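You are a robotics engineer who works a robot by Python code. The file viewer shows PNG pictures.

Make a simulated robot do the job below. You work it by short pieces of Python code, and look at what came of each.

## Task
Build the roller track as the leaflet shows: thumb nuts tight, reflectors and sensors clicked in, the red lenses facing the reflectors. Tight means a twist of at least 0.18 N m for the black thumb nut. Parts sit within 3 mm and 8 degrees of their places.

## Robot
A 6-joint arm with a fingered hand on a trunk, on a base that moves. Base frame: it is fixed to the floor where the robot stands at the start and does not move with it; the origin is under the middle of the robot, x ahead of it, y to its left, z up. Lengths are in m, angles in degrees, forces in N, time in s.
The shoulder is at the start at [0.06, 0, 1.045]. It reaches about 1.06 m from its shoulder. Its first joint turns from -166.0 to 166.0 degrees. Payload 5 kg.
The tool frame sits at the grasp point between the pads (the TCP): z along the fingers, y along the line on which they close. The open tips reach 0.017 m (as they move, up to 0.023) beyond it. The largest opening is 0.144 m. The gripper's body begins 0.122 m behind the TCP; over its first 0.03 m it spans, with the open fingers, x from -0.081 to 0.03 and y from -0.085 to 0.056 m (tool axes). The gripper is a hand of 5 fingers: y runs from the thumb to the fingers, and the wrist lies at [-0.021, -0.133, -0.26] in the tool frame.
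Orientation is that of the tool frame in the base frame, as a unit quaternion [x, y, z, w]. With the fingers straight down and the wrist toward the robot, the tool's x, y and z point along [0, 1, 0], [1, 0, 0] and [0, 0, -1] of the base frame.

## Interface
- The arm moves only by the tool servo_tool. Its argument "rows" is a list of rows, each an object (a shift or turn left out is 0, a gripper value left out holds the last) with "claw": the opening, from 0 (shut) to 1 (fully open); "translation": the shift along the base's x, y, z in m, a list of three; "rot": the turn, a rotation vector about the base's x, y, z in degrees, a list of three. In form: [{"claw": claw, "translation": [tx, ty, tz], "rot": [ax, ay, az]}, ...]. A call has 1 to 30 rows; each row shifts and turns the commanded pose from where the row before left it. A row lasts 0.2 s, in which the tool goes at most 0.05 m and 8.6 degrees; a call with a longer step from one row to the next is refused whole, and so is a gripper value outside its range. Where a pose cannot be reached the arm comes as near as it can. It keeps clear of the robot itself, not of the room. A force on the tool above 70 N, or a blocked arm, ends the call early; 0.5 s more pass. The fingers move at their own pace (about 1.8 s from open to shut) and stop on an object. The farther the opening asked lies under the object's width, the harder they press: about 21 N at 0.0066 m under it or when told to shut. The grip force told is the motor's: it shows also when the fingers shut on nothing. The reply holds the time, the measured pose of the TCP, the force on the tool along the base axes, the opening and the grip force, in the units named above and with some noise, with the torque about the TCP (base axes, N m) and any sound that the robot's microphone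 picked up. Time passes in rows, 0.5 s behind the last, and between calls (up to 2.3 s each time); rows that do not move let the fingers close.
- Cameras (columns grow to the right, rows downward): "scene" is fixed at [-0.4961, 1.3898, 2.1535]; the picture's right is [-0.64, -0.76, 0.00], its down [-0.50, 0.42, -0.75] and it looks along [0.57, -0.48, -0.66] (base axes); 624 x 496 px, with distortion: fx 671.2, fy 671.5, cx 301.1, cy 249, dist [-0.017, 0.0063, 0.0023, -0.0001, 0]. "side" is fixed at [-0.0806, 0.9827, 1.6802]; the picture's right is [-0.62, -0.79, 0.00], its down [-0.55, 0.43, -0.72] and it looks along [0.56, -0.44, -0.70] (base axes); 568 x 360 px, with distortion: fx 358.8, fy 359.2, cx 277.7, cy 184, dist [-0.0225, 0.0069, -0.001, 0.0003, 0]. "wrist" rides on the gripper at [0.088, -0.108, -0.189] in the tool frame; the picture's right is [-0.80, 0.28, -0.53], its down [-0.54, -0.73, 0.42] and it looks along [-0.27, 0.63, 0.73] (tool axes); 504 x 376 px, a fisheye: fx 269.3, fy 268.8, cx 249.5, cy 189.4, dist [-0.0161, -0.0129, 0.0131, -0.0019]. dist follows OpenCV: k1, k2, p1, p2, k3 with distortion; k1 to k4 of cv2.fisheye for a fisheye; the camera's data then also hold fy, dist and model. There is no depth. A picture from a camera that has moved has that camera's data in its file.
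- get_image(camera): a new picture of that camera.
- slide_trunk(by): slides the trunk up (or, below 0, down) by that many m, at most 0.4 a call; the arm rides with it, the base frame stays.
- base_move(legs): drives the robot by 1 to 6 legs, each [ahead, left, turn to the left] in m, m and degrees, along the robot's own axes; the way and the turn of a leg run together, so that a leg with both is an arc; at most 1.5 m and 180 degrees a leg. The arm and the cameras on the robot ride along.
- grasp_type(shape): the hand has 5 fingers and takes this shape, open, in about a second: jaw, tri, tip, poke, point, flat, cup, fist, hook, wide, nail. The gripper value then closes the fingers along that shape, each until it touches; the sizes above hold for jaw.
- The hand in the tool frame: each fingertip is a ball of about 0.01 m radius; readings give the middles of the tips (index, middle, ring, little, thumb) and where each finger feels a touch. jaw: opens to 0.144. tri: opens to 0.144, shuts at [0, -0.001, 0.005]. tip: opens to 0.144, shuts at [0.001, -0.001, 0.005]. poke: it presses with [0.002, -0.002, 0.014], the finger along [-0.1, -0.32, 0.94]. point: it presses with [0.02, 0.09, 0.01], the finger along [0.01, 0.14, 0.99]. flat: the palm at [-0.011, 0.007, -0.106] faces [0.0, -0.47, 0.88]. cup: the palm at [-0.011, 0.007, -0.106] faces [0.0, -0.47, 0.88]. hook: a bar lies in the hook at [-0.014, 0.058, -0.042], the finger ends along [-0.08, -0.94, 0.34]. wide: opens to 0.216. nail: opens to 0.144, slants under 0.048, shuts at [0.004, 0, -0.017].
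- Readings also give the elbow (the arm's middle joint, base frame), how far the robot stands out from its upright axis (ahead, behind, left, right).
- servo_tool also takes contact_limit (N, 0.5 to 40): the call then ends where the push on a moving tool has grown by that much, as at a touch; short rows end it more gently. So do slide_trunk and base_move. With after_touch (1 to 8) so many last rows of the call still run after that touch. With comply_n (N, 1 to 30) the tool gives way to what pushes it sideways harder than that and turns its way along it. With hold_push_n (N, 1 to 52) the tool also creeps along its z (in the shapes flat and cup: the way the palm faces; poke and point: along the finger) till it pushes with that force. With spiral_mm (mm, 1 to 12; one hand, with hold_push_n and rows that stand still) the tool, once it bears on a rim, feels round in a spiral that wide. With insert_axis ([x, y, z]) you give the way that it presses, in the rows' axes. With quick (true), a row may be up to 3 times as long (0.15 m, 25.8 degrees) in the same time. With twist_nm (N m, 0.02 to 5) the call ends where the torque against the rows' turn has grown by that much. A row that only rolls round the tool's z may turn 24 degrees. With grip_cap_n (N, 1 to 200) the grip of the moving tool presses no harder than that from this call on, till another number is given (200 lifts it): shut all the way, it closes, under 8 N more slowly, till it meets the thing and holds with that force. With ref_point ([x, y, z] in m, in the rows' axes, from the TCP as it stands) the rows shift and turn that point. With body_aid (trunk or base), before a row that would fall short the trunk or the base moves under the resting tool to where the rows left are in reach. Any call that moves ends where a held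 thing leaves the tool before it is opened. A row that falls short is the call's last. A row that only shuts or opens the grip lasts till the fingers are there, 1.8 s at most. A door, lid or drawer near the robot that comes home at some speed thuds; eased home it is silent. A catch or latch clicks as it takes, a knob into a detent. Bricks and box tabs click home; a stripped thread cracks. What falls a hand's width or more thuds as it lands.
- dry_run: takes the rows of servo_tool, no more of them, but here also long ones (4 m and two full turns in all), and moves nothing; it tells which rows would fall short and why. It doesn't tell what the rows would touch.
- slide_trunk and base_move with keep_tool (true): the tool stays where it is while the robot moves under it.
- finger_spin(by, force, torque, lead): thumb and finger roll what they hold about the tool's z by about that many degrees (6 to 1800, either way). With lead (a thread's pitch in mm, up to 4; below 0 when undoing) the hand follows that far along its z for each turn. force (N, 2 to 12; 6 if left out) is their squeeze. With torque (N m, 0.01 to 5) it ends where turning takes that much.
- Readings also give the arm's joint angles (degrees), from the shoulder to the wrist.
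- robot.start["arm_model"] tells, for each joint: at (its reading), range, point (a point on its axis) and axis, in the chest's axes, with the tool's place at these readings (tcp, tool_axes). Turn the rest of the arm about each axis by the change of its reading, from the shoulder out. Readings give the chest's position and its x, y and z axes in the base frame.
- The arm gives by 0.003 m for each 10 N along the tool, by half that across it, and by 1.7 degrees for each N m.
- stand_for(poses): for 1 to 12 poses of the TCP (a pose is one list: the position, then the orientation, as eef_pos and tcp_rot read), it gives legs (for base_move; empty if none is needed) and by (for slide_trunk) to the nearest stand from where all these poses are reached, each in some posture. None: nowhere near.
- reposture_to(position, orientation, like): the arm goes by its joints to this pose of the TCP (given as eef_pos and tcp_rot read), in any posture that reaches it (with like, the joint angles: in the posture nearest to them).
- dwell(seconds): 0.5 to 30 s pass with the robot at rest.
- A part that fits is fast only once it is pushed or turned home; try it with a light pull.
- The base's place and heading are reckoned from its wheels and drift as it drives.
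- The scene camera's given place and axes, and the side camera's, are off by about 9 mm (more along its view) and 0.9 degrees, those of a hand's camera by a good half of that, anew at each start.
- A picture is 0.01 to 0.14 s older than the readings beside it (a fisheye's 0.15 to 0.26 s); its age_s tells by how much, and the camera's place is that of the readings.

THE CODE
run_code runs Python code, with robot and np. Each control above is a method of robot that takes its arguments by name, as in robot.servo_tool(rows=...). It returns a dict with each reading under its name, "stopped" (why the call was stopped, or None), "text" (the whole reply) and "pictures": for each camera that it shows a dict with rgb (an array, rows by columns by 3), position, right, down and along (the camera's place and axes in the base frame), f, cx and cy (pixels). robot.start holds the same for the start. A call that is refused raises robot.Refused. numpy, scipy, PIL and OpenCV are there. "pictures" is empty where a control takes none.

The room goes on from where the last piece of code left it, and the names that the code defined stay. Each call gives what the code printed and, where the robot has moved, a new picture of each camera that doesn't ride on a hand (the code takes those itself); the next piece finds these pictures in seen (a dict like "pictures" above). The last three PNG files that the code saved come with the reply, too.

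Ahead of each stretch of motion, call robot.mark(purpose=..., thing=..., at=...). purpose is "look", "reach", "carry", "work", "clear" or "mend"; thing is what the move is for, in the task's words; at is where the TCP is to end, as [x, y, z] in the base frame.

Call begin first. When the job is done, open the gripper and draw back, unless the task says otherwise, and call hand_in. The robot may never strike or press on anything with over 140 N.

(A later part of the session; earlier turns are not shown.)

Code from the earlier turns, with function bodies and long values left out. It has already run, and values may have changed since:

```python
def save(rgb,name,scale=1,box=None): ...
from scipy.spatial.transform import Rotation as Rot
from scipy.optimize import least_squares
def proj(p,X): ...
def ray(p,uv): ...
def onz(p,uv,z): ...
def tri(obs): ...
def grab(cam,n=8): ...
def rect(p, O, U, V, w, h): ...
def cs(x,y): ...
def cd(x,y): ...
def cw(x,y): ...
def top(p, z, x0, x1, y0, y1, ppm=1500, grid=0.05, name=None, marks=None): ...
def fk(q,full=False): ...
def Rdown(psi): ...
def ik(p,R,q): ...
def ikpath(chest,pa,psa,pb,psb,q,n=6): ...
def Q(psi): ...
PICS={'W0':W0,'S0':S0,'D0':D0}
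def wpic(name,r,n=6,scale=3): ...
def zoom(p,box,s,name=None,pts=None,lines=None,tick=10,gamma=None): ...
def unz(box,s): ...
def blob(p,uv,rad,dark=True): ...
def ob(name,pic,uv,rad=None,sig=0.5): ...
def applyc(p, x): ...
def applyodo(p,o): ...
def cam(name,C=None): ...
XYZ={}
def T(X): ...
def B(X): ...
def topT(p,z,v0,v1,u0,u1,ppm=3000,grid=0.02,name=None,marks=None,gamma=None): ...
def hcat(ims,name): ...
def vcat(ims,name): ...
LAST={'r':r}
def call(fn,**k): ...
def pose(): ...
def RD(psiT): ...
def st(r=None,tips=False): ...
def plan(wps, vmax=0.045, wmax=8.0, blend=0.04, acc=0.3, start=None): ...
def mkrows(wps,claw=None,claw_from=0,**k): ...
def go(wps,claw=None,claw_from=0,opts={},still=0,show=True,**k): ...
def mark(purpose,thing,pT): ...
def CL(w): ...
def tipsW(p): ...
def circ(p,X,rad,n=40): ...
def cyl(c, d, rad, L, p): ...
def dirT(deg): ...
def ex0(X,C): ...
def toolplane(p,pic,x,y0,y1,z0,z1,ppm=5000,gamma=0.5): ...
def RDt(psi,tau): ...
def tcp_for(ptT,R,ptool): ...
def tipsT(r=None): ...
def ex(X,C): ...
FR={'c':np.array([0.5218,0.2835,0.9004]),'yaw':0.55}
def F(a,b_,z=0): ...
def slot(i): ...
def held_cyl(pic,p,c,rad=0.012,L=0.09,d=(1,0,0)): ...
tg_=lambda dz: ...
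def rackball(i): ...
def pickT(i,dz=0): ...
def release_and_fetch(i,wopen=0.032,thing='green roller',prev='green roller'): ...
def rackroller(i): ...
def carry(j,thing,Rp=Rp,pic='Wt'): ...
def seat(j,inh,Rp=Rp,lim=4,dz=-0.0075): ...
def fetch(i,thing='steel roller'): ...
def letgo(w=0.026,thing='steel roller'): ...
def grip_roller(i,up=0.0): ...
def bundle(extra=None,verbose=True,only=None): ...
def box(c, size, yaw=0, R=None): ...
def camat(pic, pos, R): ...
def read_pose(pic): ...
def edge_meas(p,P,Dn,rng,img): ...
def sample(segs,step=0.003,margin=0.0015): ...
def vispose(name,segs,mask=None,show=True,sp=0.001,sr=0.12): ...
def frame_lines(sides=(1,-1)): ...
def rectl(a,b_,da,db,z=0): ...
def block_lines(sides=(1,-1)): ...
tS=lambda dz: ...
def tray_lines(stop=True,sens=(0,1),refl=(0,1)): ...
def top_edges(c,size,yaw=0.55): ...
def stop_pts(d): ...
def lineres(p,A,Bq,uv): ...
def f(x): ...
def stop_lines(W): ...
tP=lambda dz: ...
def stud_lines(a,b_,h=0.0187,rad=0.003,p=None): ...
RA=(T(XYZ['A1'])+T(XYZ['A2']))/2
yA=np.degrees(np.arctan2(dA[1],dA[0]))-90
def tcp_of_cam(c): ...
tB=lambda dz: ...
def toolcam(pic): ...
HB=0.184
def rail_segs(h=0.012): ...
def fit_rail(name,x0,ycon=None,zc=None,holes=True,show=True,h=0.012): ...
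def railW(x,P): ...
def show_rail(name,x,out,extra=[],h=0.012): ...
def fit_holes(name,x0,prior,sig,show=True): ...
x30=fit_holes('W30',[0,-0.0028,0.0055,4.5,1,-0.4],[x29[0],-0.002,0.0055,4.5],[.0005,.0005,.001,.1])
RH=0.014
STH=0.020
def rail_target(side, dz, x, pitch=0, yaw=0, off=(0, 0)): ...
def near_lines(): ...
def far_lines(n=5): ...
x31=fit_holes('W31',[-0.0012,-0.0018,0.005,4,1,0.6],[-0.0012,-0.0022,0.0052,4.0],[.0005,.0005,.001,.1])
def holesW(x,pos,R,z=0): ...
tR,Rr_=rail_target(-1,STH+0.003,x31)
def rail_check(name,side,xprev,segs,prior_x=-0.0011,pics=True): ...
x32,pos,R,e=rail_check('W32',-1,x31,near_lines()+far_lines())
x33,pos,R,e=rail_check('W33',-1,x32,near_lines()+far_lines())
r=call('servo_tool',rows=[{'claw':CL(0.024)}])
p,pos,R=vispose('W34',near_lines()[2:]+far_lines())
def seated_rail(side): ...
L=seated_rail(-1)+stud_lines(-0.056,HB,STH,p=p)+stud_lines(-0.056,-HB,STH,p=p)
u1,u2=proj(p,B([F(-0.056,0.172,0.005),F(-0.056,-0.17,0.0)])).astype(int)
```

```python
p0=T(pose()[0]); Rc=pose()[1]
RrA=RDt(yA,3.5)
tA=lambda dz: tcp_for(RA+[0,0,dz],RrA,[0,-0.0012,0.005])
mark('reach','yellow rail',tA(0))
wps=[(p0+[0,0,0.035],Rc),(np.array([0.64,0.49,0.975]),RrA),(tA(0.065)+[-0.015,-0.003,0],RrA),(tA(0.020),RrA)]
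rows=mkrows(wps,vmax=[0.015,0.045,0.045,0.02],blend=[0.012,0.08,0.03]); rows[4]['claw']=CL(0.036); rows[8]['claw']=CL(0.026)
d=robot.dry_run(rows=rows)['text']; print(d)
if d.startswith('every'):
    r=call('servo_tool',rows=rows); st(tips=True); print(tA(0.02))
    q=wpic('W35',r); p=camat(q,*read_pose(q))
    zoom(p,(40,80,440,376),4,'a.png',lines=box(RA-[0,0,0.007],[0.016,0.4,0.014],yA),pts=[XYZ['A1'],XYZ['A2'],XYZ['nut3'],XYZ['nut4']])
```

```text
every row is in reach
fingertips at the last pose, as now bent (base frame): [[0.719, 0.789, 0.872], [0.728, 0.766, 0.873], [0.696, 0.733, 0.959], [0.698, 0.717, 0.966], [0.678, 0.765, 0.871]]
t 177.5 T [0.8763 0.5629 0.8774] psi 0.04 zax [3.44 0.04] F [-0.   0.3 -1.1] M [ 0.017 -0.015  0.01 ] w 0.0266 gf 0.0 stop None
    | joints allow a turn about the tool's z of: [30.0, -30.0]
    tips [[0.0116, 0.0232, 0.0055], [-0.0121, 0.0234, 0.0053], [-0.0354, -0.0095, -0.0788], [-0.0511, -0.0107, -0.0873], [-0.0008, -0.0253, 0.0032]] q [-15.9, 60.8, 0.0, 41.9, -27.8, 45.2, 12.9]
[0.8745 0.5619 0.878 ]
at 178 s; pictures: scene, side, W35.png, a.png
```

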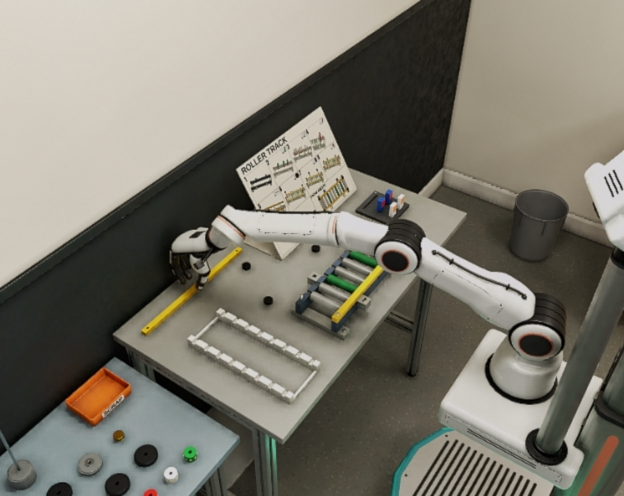

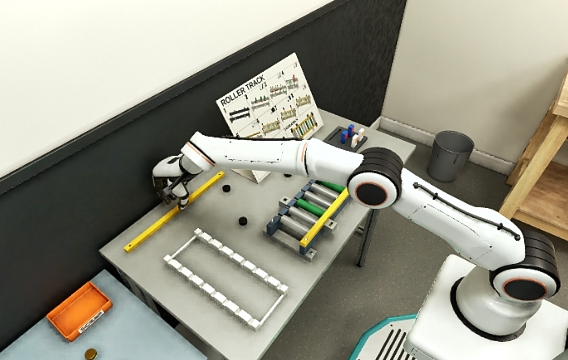

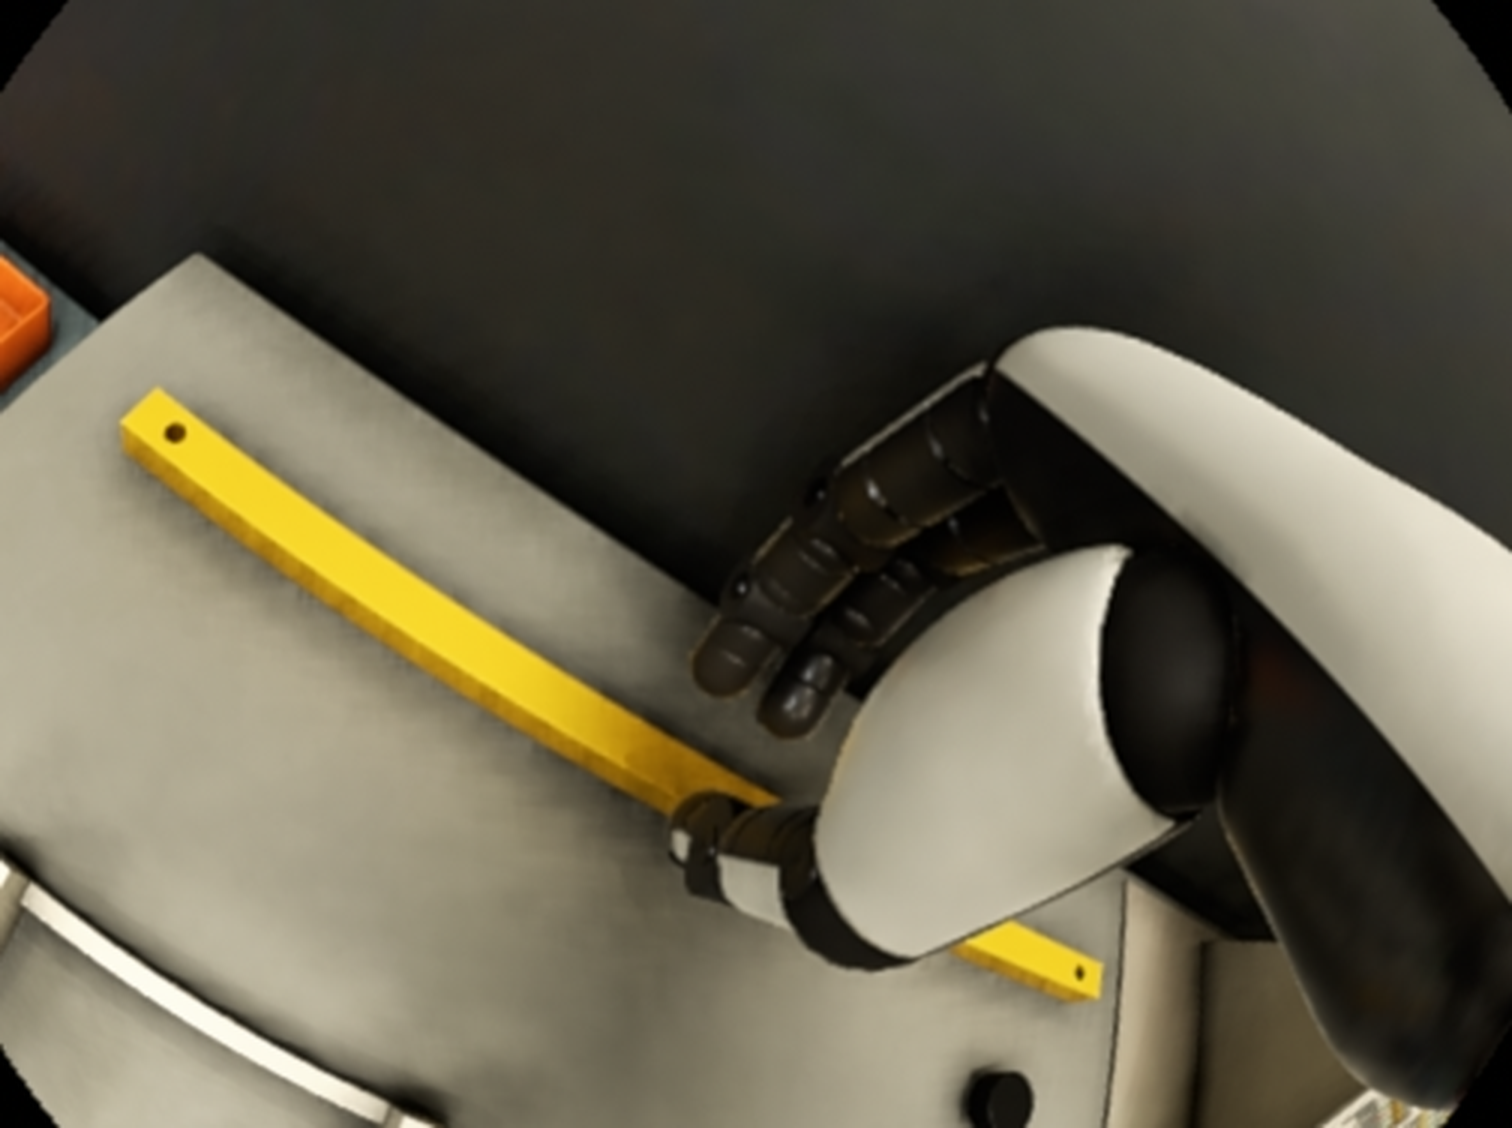

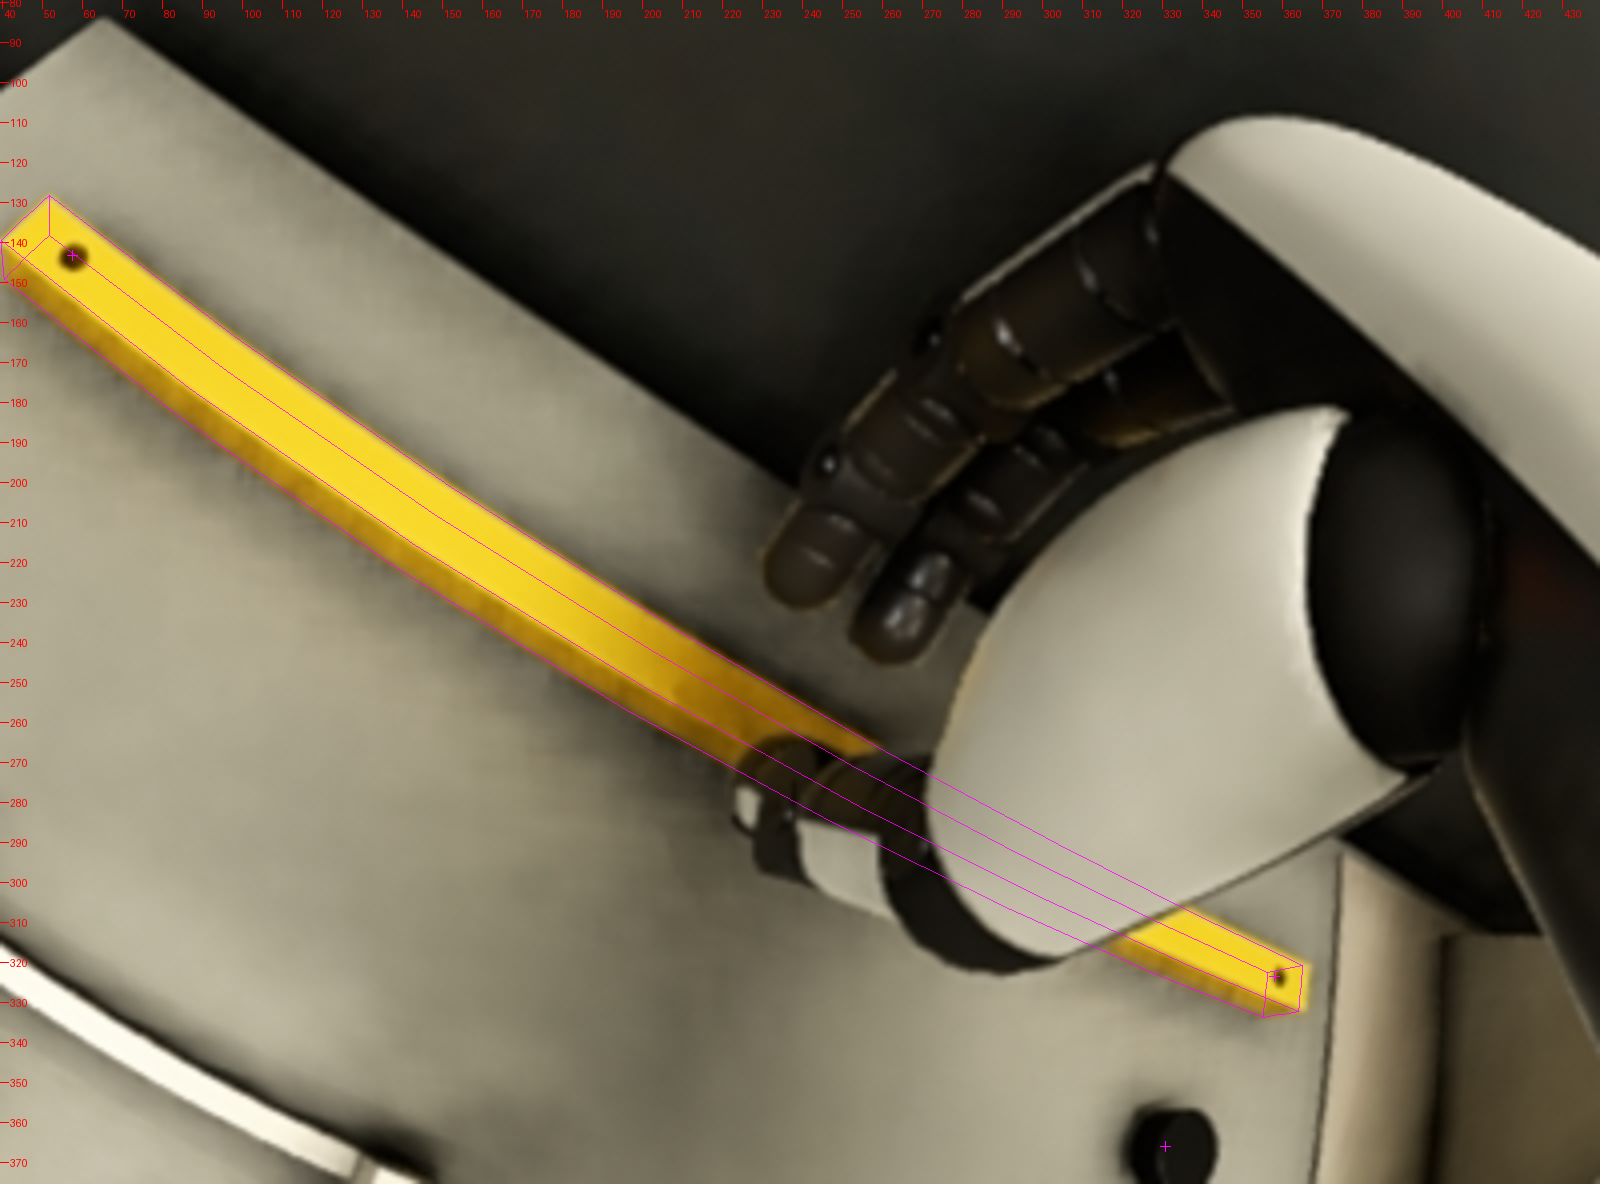

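```python
def hand_from_rail(name,Rc_,yaw):
    pic=PICS[name]; p0,R0=read_pose(pic); hw=B([Rc_+HB*dirT(yaw+90),Rc_-HB*dirT(yaw+90)])
    hu=proj(camat(pic,p0,R0),hw); hm=np.array([blob(pic,blob(pic,hu[0],7),5.2),blob(pic,blob(pic,hu[1],4.5),3.2)])
    f=lambda x: np.r_[(proj(camat(pic,p0+x[:3],Rot.from_rotvec(x[3:])*R0),hw)-hm).ravel()/0.2,x[:3]/0.0015,x[3:]/np.radians([.1,.1,.25])]
    x=least_squares(f,np.zeros(6),x_scale=1e-3).x; print('shift',np.round(T(x[:3])*1000,2),np.round(np.degrees(T(x[3:])),2))
    return p0+x[:3],Rot.from_rotvec(x[3:])*R0
pos,R=hand_from_rail('W35',RA,yA)
r=go([(tA(0.009),RrA),(tA(-0.001),RrA)],vmax=[0.006,0.002],acc=0.7,blend=0.002,start=(pos,R),opts=dict(contact_limit=2.5)); print(tipsT()[[0,1,4]])
r=call('servo_tool',rows=[{'claw':0.0},{'claw':0.0},{'claw':0.0}],grip_cap_n=18); st(); print(r['fingertips'])
q=wpic('W36',r); pos,R=hand_from_rail('W36',RA,yA); xa=R.inv().apply(B(RA)-pos); print(xa)
save(q['rgb'],'W36.png',2)
```

```text
shift [ 0.87  1.12 -1.66] [ 0.03 -0.   -0.07]
t 179.9 T [0.8746 0.5631 0.8595] psi 0.53 zax [3.43 0.05] F [-0.3 -0.1  1. ] M [0.023 0.046 0.01 ] w 0.0267 gf 0.1 stop stopped in row 8: the force on the tool changed by as much as was asked; the commanded pose now lies on the row's line, as far along as the tool got
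    | touch: [-, -, -, -, [0.0049, -0.0283, 0.0176]]
    | joints allow a turn about the tool's z of: [30.0, -40.0]
    | stopped in row 8: the force on the tool changed by as much as was asked; the commanded pose now lies on the row's line, as far along as the tool got
[[0.8979 0.575  0.8554]
 [0.8983 0.5513 0.8556]
 [0.8517 0.5623 0.8537]]
t 181.8 T [0.8742 0.563  0.8593] psi 0.36 zax [3.69 0.1 ] F [-0.3  0.2 -0.4] M [ 0.01  -0.003  0.   ] w 0.0109 gf 17.7 stop None
    | mean force: [-0.21, -0.18, 1.33]
    | touch: [[0.011, 0.0067, 0.0052], [-0.0114, 0.007, 0.0053], -, -, [-0.0008, -0.0088, 0.0049]]
    | joints allow a turn about the tool's z of: [30.0, -40.0]
[[0.0123, 0.0142, 0.0058], [-0.012, 0.0148, 0.0046], [-0.0355, -0.008, -0.0916], [-0.0522, -0.0087, -0.099], [0.0005, -0.0168, 0.0037]]
shift [ 0.69  0.47 -1.53] [ 0.08  0.   -0.64]
[-0.0011 -0.0011  0.0049]
at 182 s; pictures: scene, side, W36.png
```

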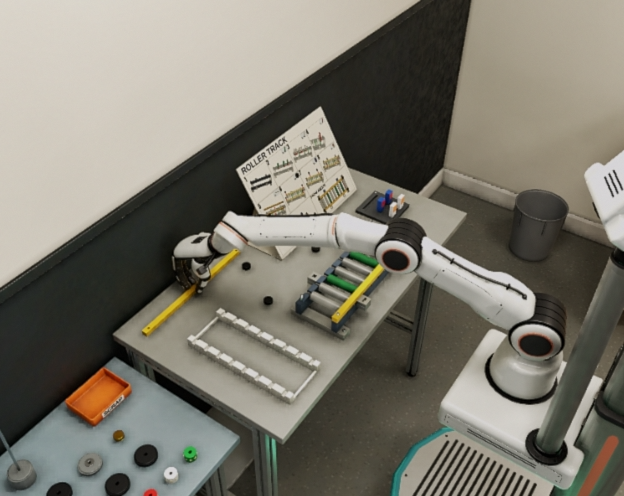

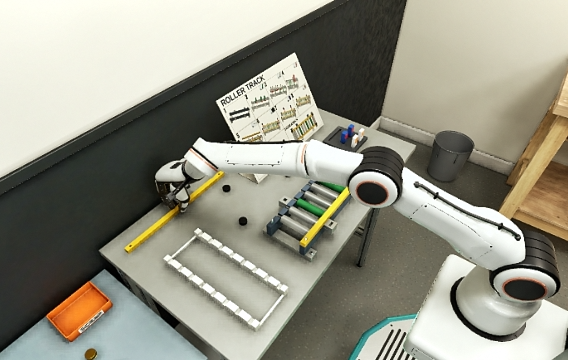

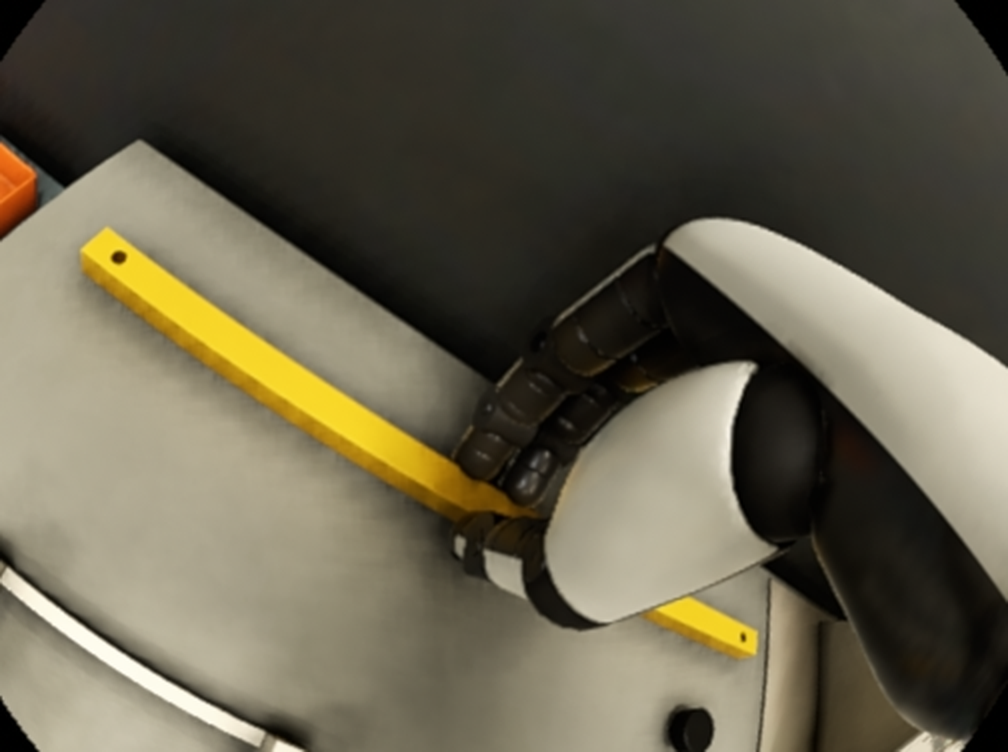

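```python
import inspect
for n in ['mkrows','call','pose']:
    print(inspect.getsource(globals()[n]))
print(LAST['r']['text'])
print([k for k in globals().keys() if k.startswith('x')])
PICS['Sa']=grab('scene',8); PICS['Da']=grab('side',8)
save(PICS['Sa']['rgb'],'Sa.png',2); save(PICS['Da']['rgb'],'Da.png',2)
```

```text
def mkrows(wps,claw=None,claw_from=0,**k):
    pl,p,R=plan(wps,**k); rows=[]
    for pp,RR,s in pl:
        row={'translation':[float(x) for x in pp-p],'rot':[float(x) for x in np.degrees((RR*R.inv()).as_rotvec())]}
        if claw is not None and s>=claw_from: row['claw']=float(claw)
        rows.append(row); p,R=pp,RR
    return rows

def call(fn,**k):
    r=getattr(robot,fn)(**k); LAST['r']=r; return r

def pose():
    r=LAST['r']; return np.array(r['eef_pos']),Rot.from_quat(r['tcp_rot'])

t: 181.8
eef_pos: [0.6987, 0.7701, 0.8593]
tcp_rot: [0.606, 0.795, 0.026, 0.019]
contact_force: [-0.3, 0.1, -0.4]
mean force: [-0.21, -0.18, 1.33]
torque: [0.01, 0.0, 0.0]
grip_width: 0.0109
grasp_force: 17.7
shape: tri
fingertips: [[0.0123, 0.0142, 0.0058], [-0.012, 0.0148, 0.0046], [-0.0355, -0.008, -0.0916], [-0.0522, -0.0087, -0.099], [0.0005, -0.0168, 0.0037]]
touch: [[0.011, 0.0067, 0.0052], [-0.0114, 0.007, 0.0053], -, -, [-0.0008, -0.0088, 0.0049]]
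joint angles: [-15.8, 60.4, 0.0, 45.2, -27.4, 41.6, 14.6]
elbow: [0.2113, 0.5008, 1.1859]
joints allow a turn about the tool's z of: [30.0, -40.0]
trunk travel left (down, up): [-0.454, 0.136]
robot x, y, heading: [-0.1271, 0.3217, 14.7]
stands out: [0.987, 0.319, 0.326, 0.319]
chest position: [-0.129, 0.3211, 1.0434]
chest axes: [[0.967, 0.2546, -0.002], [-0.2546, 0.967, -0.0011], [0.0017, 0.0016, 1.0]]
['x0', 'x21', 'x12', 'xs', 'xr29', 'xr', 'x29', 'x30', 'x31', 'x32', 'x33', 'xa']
at 182 s; pictures: Sa.png, Da.png
```

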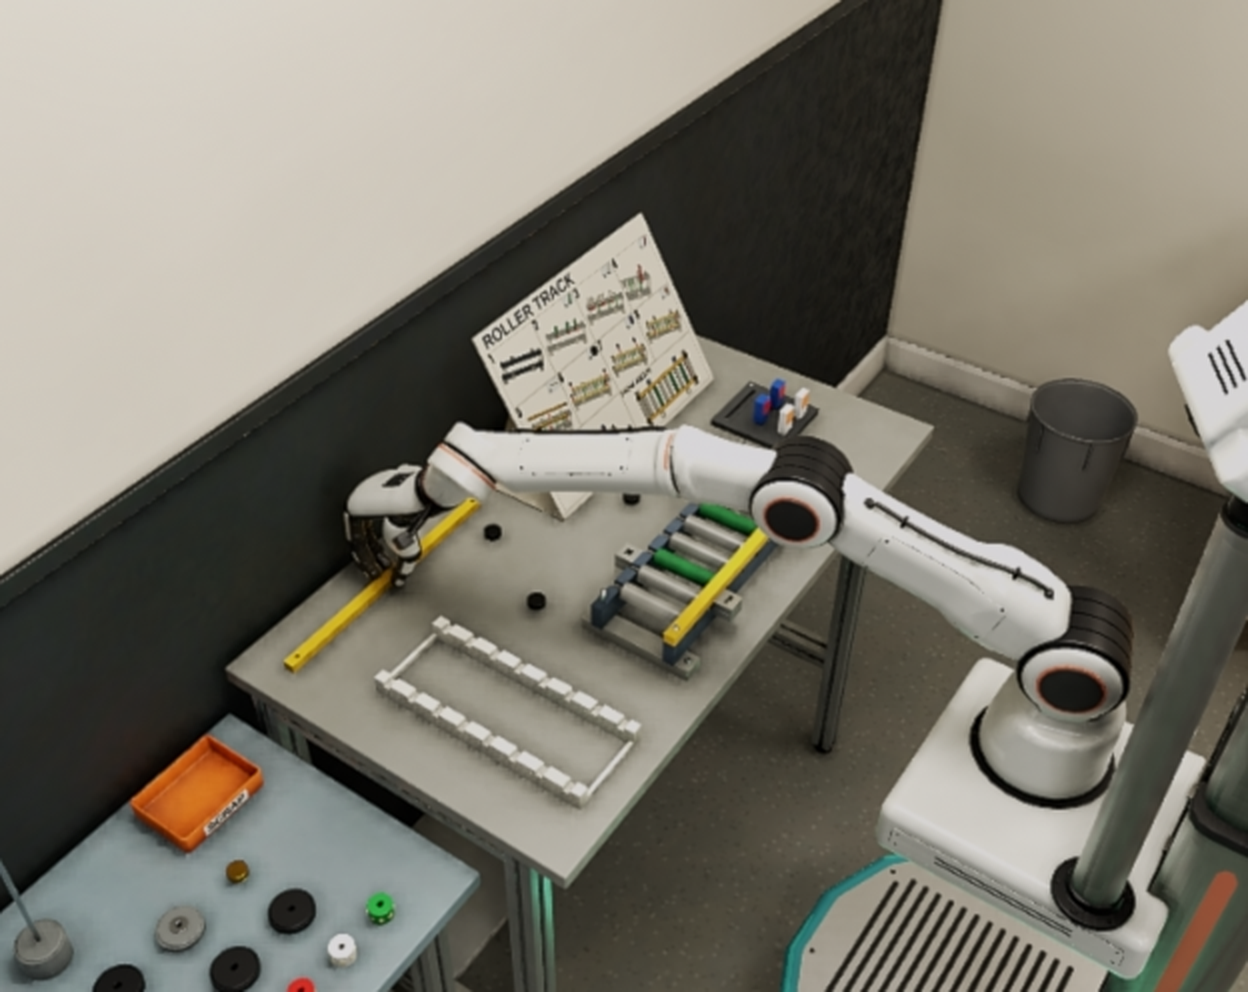

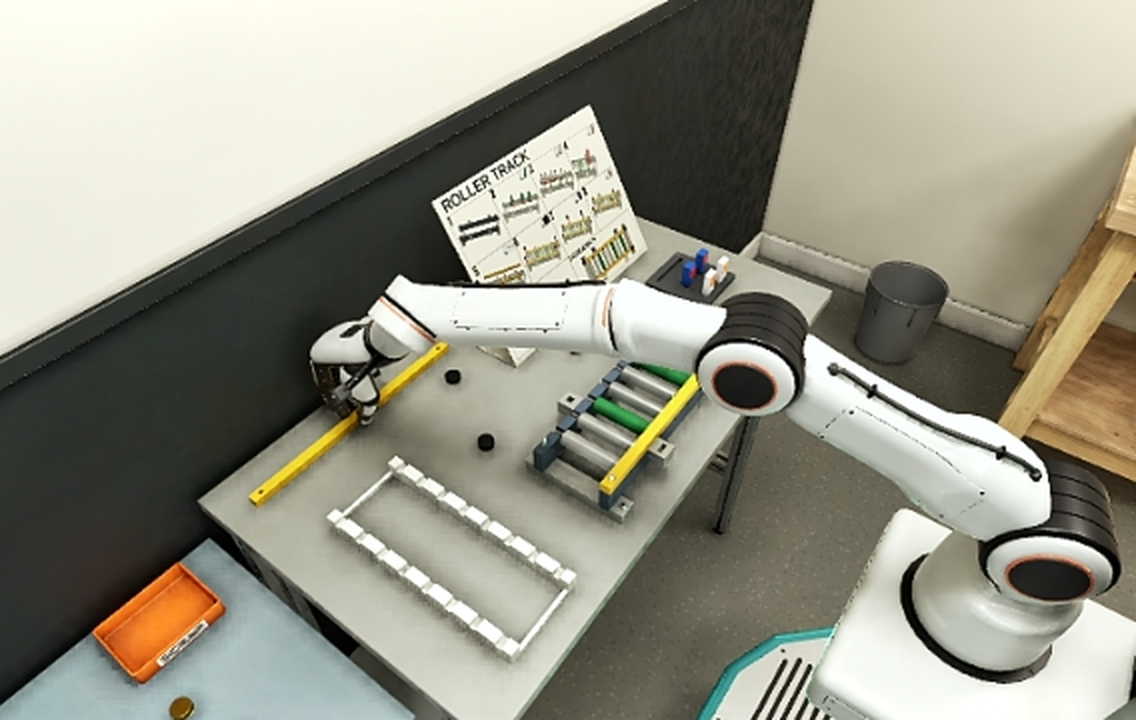

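```python
print('xa',xa,'x30',x30,'x33',x33)
xA=np.array([-0.0011,-0.0011,0.0049,4.0,0,-0.6])
tp,Rt=rail_target(+1,STH+0.010,xA)
print(tp, np.degrees((Rt*pose()[1].inv()).as_rotvec()))
p0=T(pose()[0])
wps=[((p0[0]-0.002,p0[1],p0[2]+0.03),None),((0.83,0.565,0.965),None),((0.68,0.555,0.985),Rt),((tp[0]+0.01,tp[1]+0.06,0.985),Rt),((tp[0],tp[1],0.975),Rt),(tp,Rt)]
pl,_,_=plan(wps,vmax=0.04)
for pp,RR,s in pl: print(np.round(T(pp),3),round(s,2))
rows=mkrows(wps,vmax=0.04)
print(len(rows)); print(robot.dry_run(rows=rows[:30])['text'])
```

```text
xa [-0.0011 -0.0011  0.0049] x30 [-0.0012 -0.0018  0.005   4.5     0.427   0.2236] x33 [-0.0009 -0.0032  0.0046  4.     -0.1862  1.9237]
[0.5794 0.2851 0.9483] [ 0.0295 -0.3137 -0.3682]
[0.873 0.563 0.871] 0.39
[0.869 0.563 0.894] 1.06
[0.853 0.564 0.925] 1.47
[0.829 0.564 0.955] 1.94
[0.793 0.563 0.97 ] 2.24
[0.755 0.56  0.975] 2.5
[0.717 0.557 0.98 ] 2.76
[0.681 0.543 0.984] 3.03
[0.661 0.511 0.985] 3.21
[0.645 0.475 0.985] 3.38
[0.63  0.439 0.985] 3.55
[0.615 0.404 0.985] 3.72
[0.599 0.368 0.985] 3.89
[0.588 0.331 0.982] 4.23
[0.581 0.297 0.977] 4.8
[0.579 0.285 0.96 ] 5.56
[0.579 0.285 0.948] 6.0
17
every row is in reach
fingertips at the last pose, as now bent (base frame): [[0.497, 0.439, 0.943], [0.504, 0.416, 0.944], [0.481, 0.386, 1.038], [0.484, 0.37, 1.046], [0.47, 0.42, 0.943]]
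at 182 s; pictures: scene, side
```

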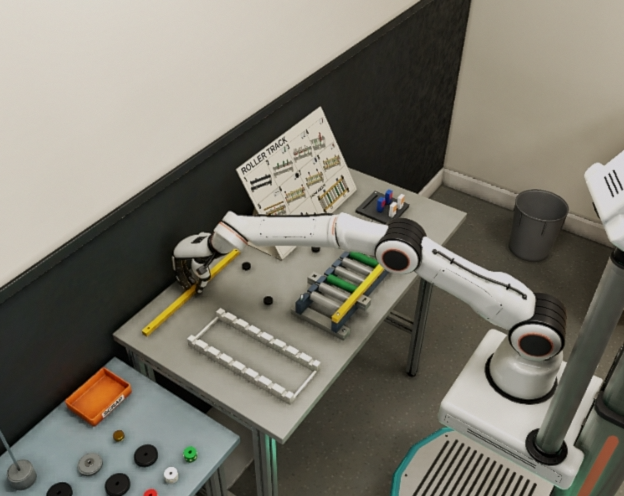

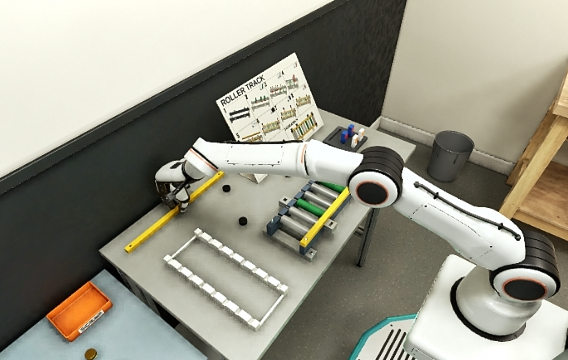

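```python
mark('carry','second yellow rail',rail_target(+1,0,xA)[0])
r=go(wps,vmax=0.035,acc=0.25)
st(r,tips=True)
q=wpic('W37',r)
```

```text
t 186.5 T [0.5796 0.2835 0.9497] psi -0.05 zax [4.1  0.11] F [-0.2  0.9 -0.9] M [ 0.039 -0.01  -0.01 ] w 0.0115 gf 18.1 stop None
    | touch: [[0.0113, 0.007, 0.0046], [-0.0115, 0.0071, 0.0057], -, -, [0.0002, -0.0086, 0.005]]
    | joints allow a turn about the tool's z of: [0.0, 0.0]
t 186.5 T [0.5796 0.2835 0.9497] psi -0.05 zax [4.1  0.11] F [-0.2  0.9 -0.9] M [ 0.039 -0.01  -0.01 ] w 0.0115 gf 18.1 stop None
    | touch: [[0.0113, 0.007, 0.0046], [-0.0115, 0.0071, 0.0057], -, -, [0.0002, -0.0086, 0.005]]
    | joints allow a turn about the tool's z of: [0.0, 0.0]
    tips [[0.0123, 0.0142, 0.0058], [-0.012, 0.0148, 0.0046], [-0.0349, -0.0059, -0.093], [-0.0512, -0.0066, -0.1], [0.0005, -0.0168, 0.0037]] q [11.0, 2.6, 0.0, 121.2, 21.0, 20.0, -38.5]
at 187 s; pictures: scene, side, W37.png
```

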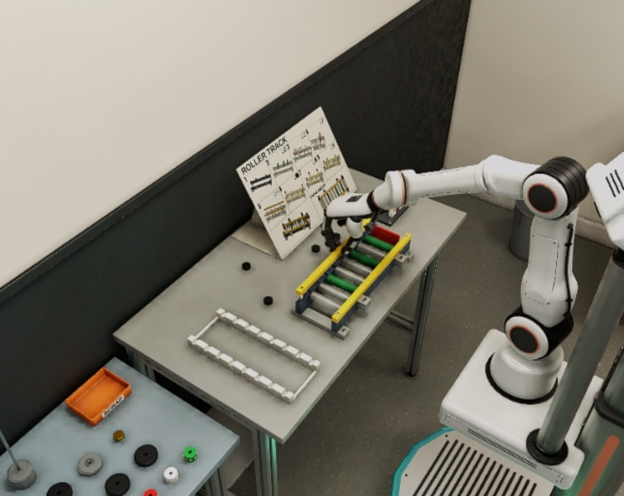

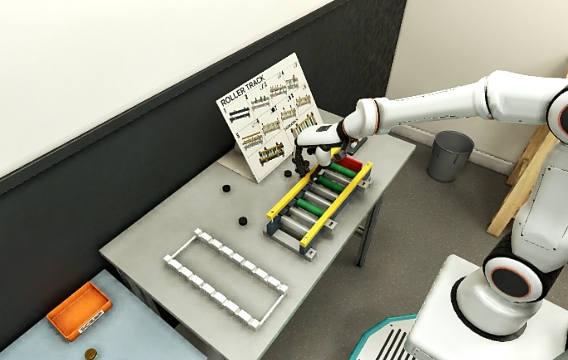

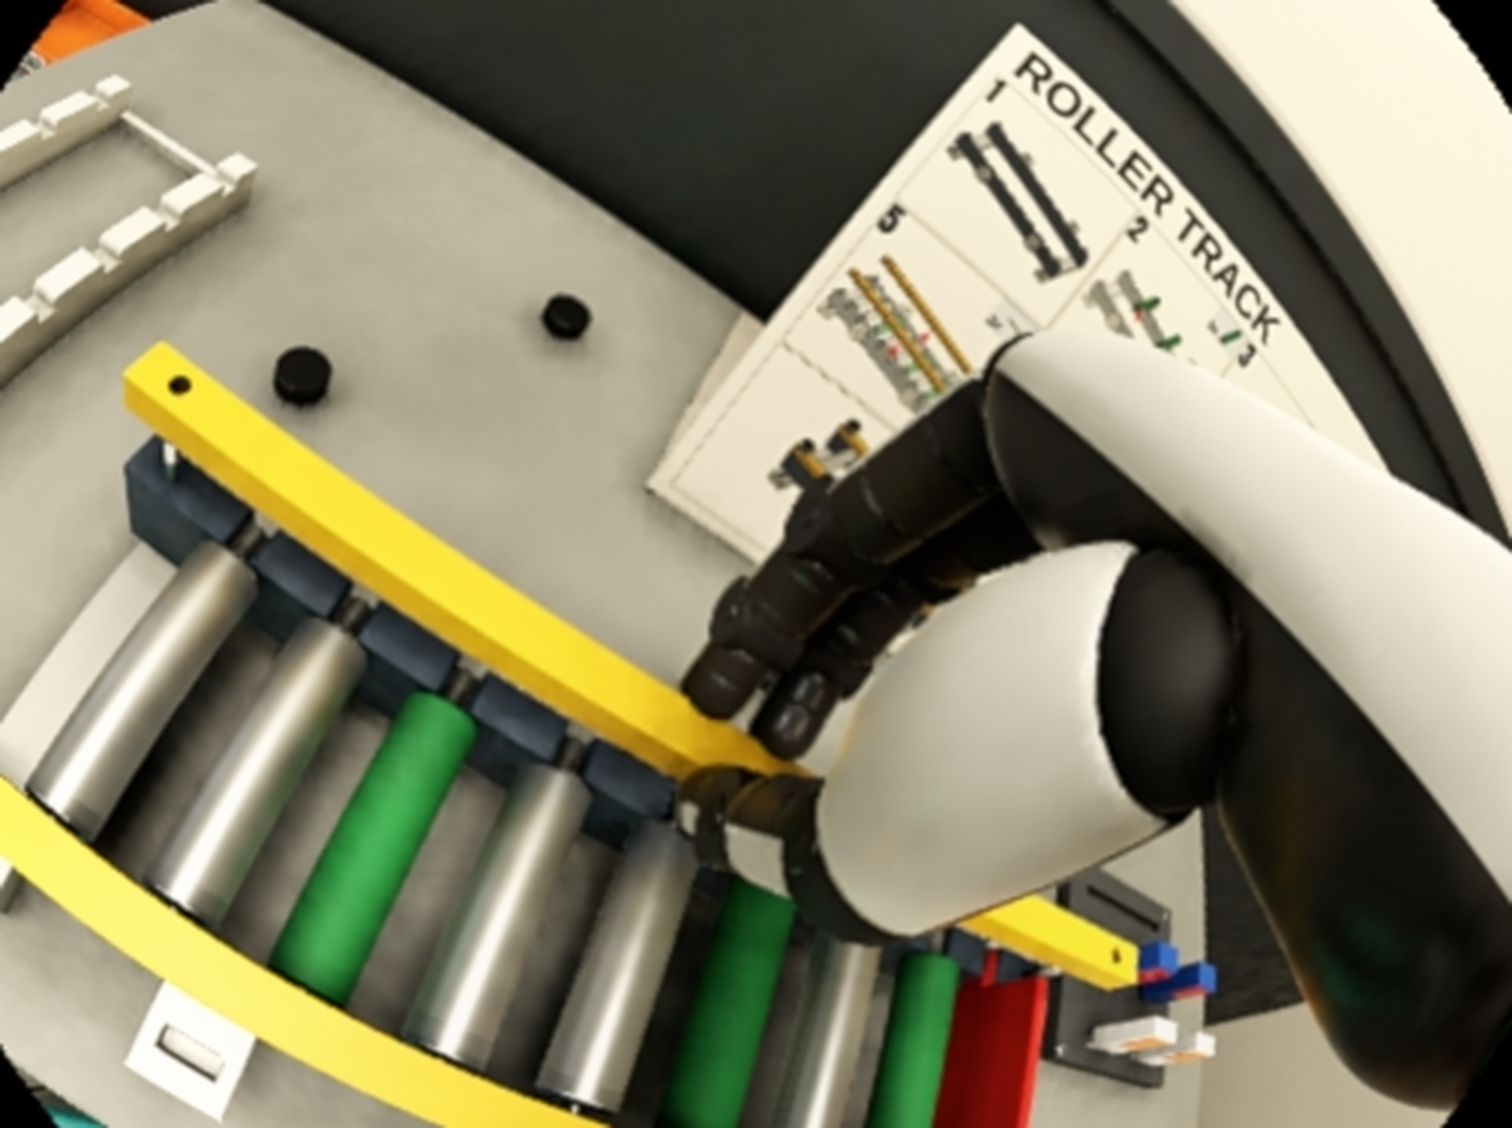

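```python
def far_segs():
    L=[rectl(-0.078,0.09,0.014,0.014)]
    L+=[B([F(0.048,0.2),F(0.064,0.2)])[:], B([F(0.048,0.2),F(0.048,0.2,-0.03)])]
    L+=[B([F(-0.048,0.16,RH),F(-0.048,0.0,RH)]),B([F(-0.064,0.14,RH),F(-0.064,0.02,RH)])]
    return L
segs=far_segs()
p,pos,R=vispose('W37',segs)
zoom(p,(0,90,420,376),4,'a.png',lines=segs+frame_lines((1,))+stud_lines(0.056,HB,STH,p=p)+stud_lines(0.056,-HB,STH,p=p),gamma=.7)
```

```text
W37 n 137 med 0.19 shift mm [ 0.72  0.13 -1.36] deg [-0.01  0.03  0.3 ] TCP [0.5798 0.2836 0.9485]
at 187 s; pictures: a.png
```

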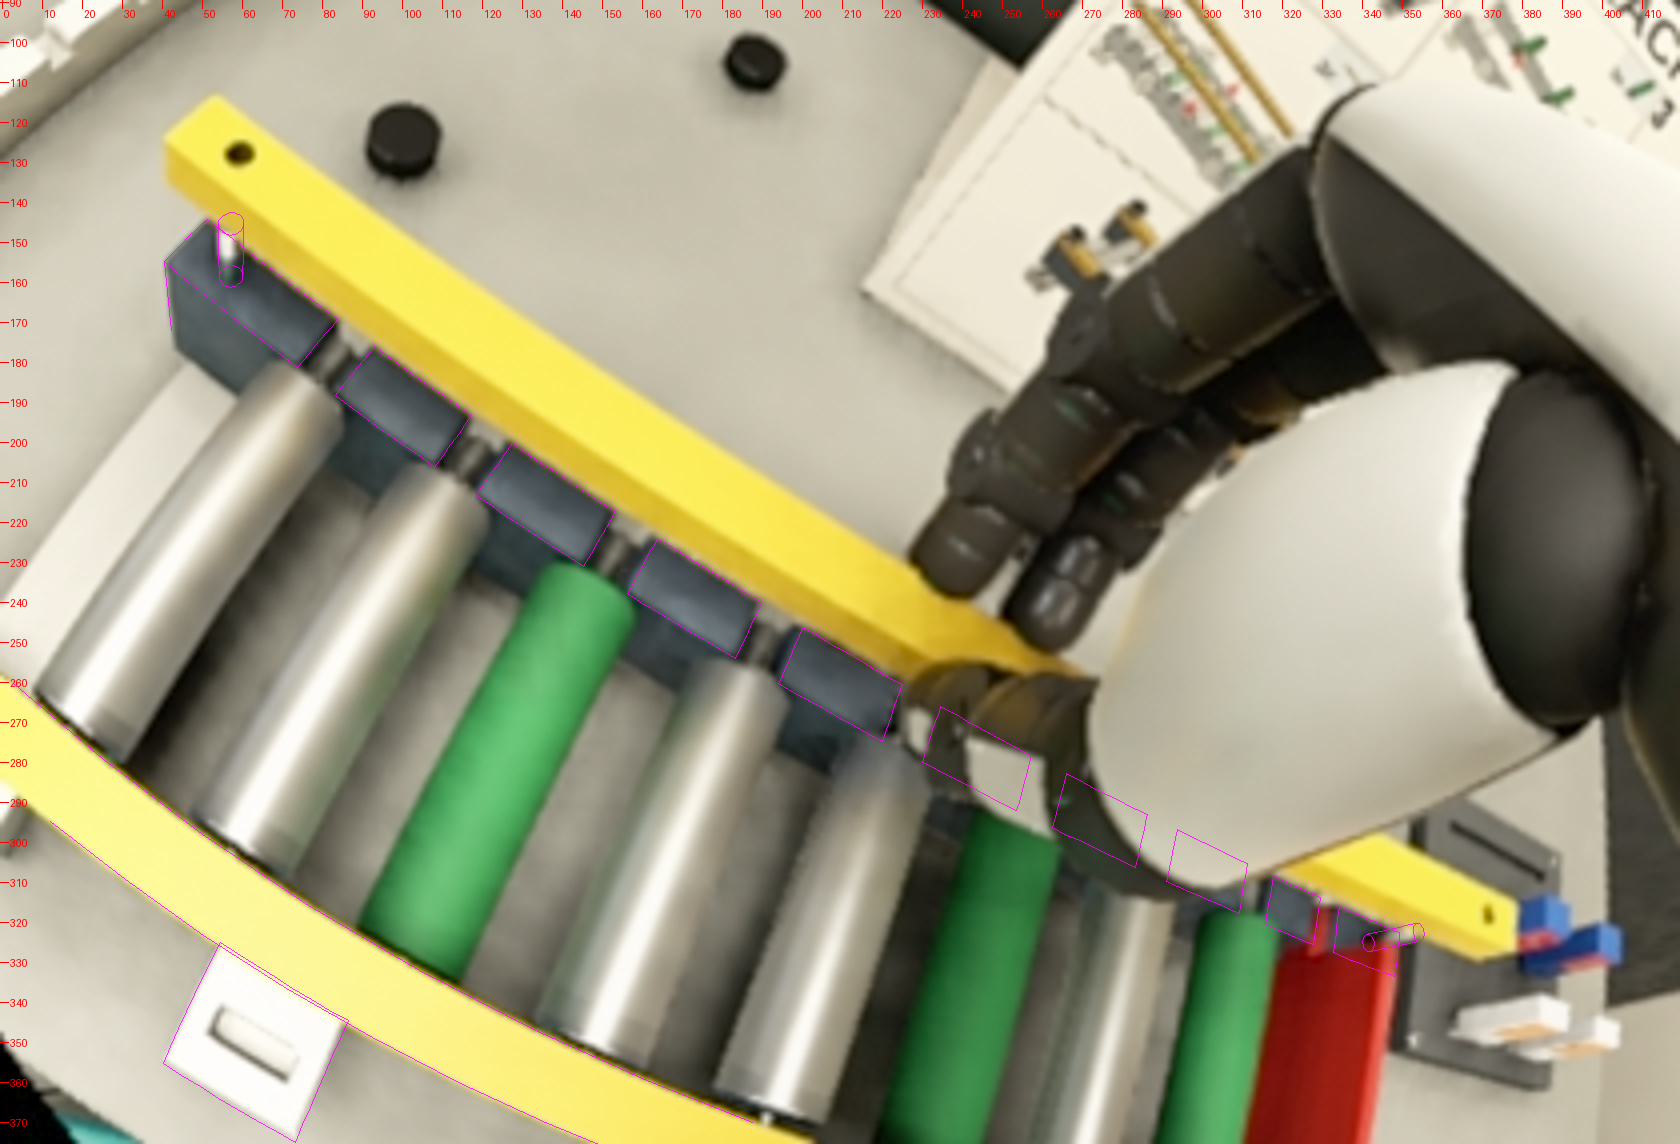

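```python
def far_segs():
    L=[rectl(-0.078,0.09,0.014,0.014)[[0,1]],rectl(-0.078,0.09,0.014,0.014)[[2,3]],rectl(-0.078,0.09,0.014,0.014)[[3,4]]]
    L+=[B([F(0.048,0.2),F(0.060,0.2)]), B([F(0.048,0.2),F(0.048,0.2,-0.03)])]
    edges=[0.200]+[x for i in range(8) for x in (0.15-0.04*i+0.0057,0.15-0.04*i-0.0057)]
    for k in range(0,10,2):
        L+=[B([F(0.060,edges[k]),F(0.048,edges[k]),F(0.048,edges[k+1]),F(0.060,edges[k+1])])]
    return L
segs=far_segs()
x,pos,R,e=rail_check('W37',+1,xA,segs)
x37=x
```

```text
W37 n 117 med 0.17 shift mm [-0.29 -0.56 -0.32] deg [-0.01  0.03  0.21] TCP [0.5788 0.2829 0.9495]
W37 rail pos mm [-1.08 -0.88  4.62] rot [ 4.   -0.3  -0.41] sd [0.45 0.2  0.31 0.1  0.18 0.12] res [-0.   0.1 -0.1  0.1  0.   0.4 -0.4  0. ] [ 59.4376 127.9951 371.6514 318.38  ]
hole bottom - stud top (mm) [[-0.2, -2.2, 10.9], [-0.5, -2.2, 12.2]]
St seen-predicted px [[-0.46, 0.04], [2.46, -1.11]]
Dt seen-predicted px [[-0.27, -0.11], [0.74, -0.59]]
at 187 s; pictures: W37.png
```

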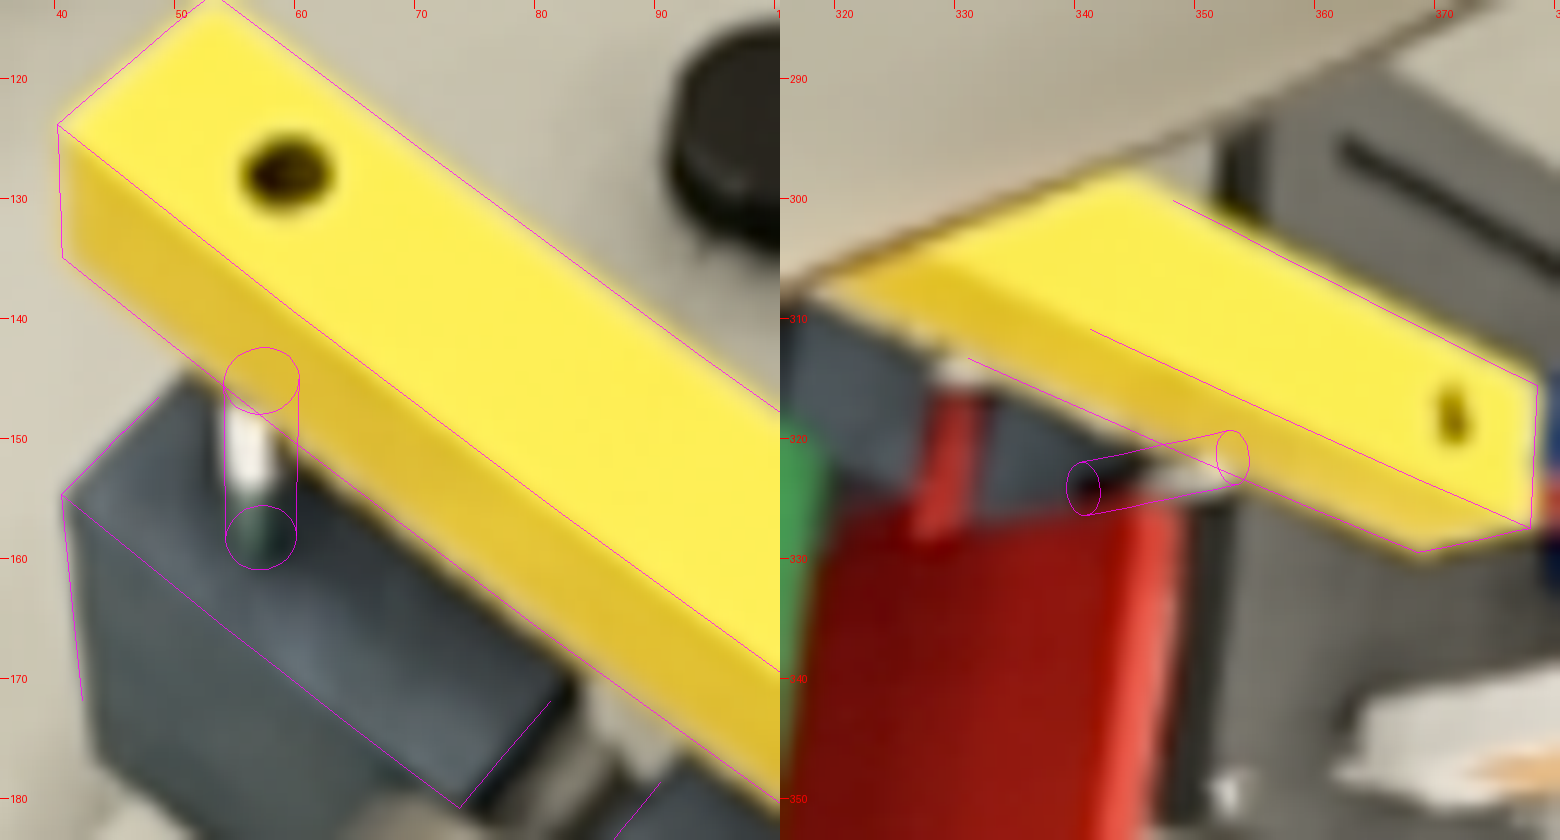

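```python
segs=far_segs()+[B([F(-0.048,0.16,RH),F(-0.048,0.0,RH)]),B([F(-0.064,0.14,RH),F(-0.064,0.02,RH)])]
p,pos,R=vispose('W37',segs)
print(np.round((holesW(x37,pos,R,RH)-np.array([F(0.056,HB,STH),F(0.056,-HB,STH)]))*1000,1))
tp,Rt=rail_target(+1,STH+0.003,x37)
r=go([(tp,Rt)],start=(pos,R),vmax=0.004,acc=0.5,still=1)
x,pos,R,e=rail_check('W38',+1,x37,segs); x38=x
```

```text
W37 n 204 med 0.22 shift mm [ 1.5  -0.74 -2.21] deg [0.34 1.37 0.26] TCP [0.5806 0.2827 0.9476]
[[ 1.  -2.3 10.2]
 [ 1.1 -2.3  9.1]]
t 187.4 T [0.5779 0.285  0.9415] psi 0.05 zax [ 5.04 -0.17] F [ 0.8 -0.2 -0.7] M [-0.007  0.012  0.01 ] w 0.0115 gf 18.0 stop None
    | touch: [[0.0119, 0.0069, 0.0053], [-0.0119, 0.0068, 0.0045], -, -, [0.0, -0.0094, 0.0046]]
    | joints allow a turn about the tool's z of: [0.0, 0.0]
W38 n 189 med 0.24 shift mm [ 2.49  0.4  -0.1 ] deg [0.34 1.29 0.21] TCP [0.5797 0.2857 0.9414]
W38 rail pos mm [-1.07 -0.96  4.59] rot [ 4.   -0.3  -0.35] sd [0.45 0.2  0.31 0.1  0.18 0.11] res [ 0.   0.  -0.  -0.   0.1 -0.2 -0.1  0. ] [ 59.4924 127.8791 371.6261 318.6025]
hole bottom - stud top (mm) [[0.6, 0.6, 3.1], [0.2, 0.6, 3.8]]
St seen-predicted px [[0.12, 0.54], [1.5, -2.61]]
Dt seen-predicted px [[0.11, 0.45], [1.13, 1.11]]
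at 187 s; pictures: scene, side, W38.png
```

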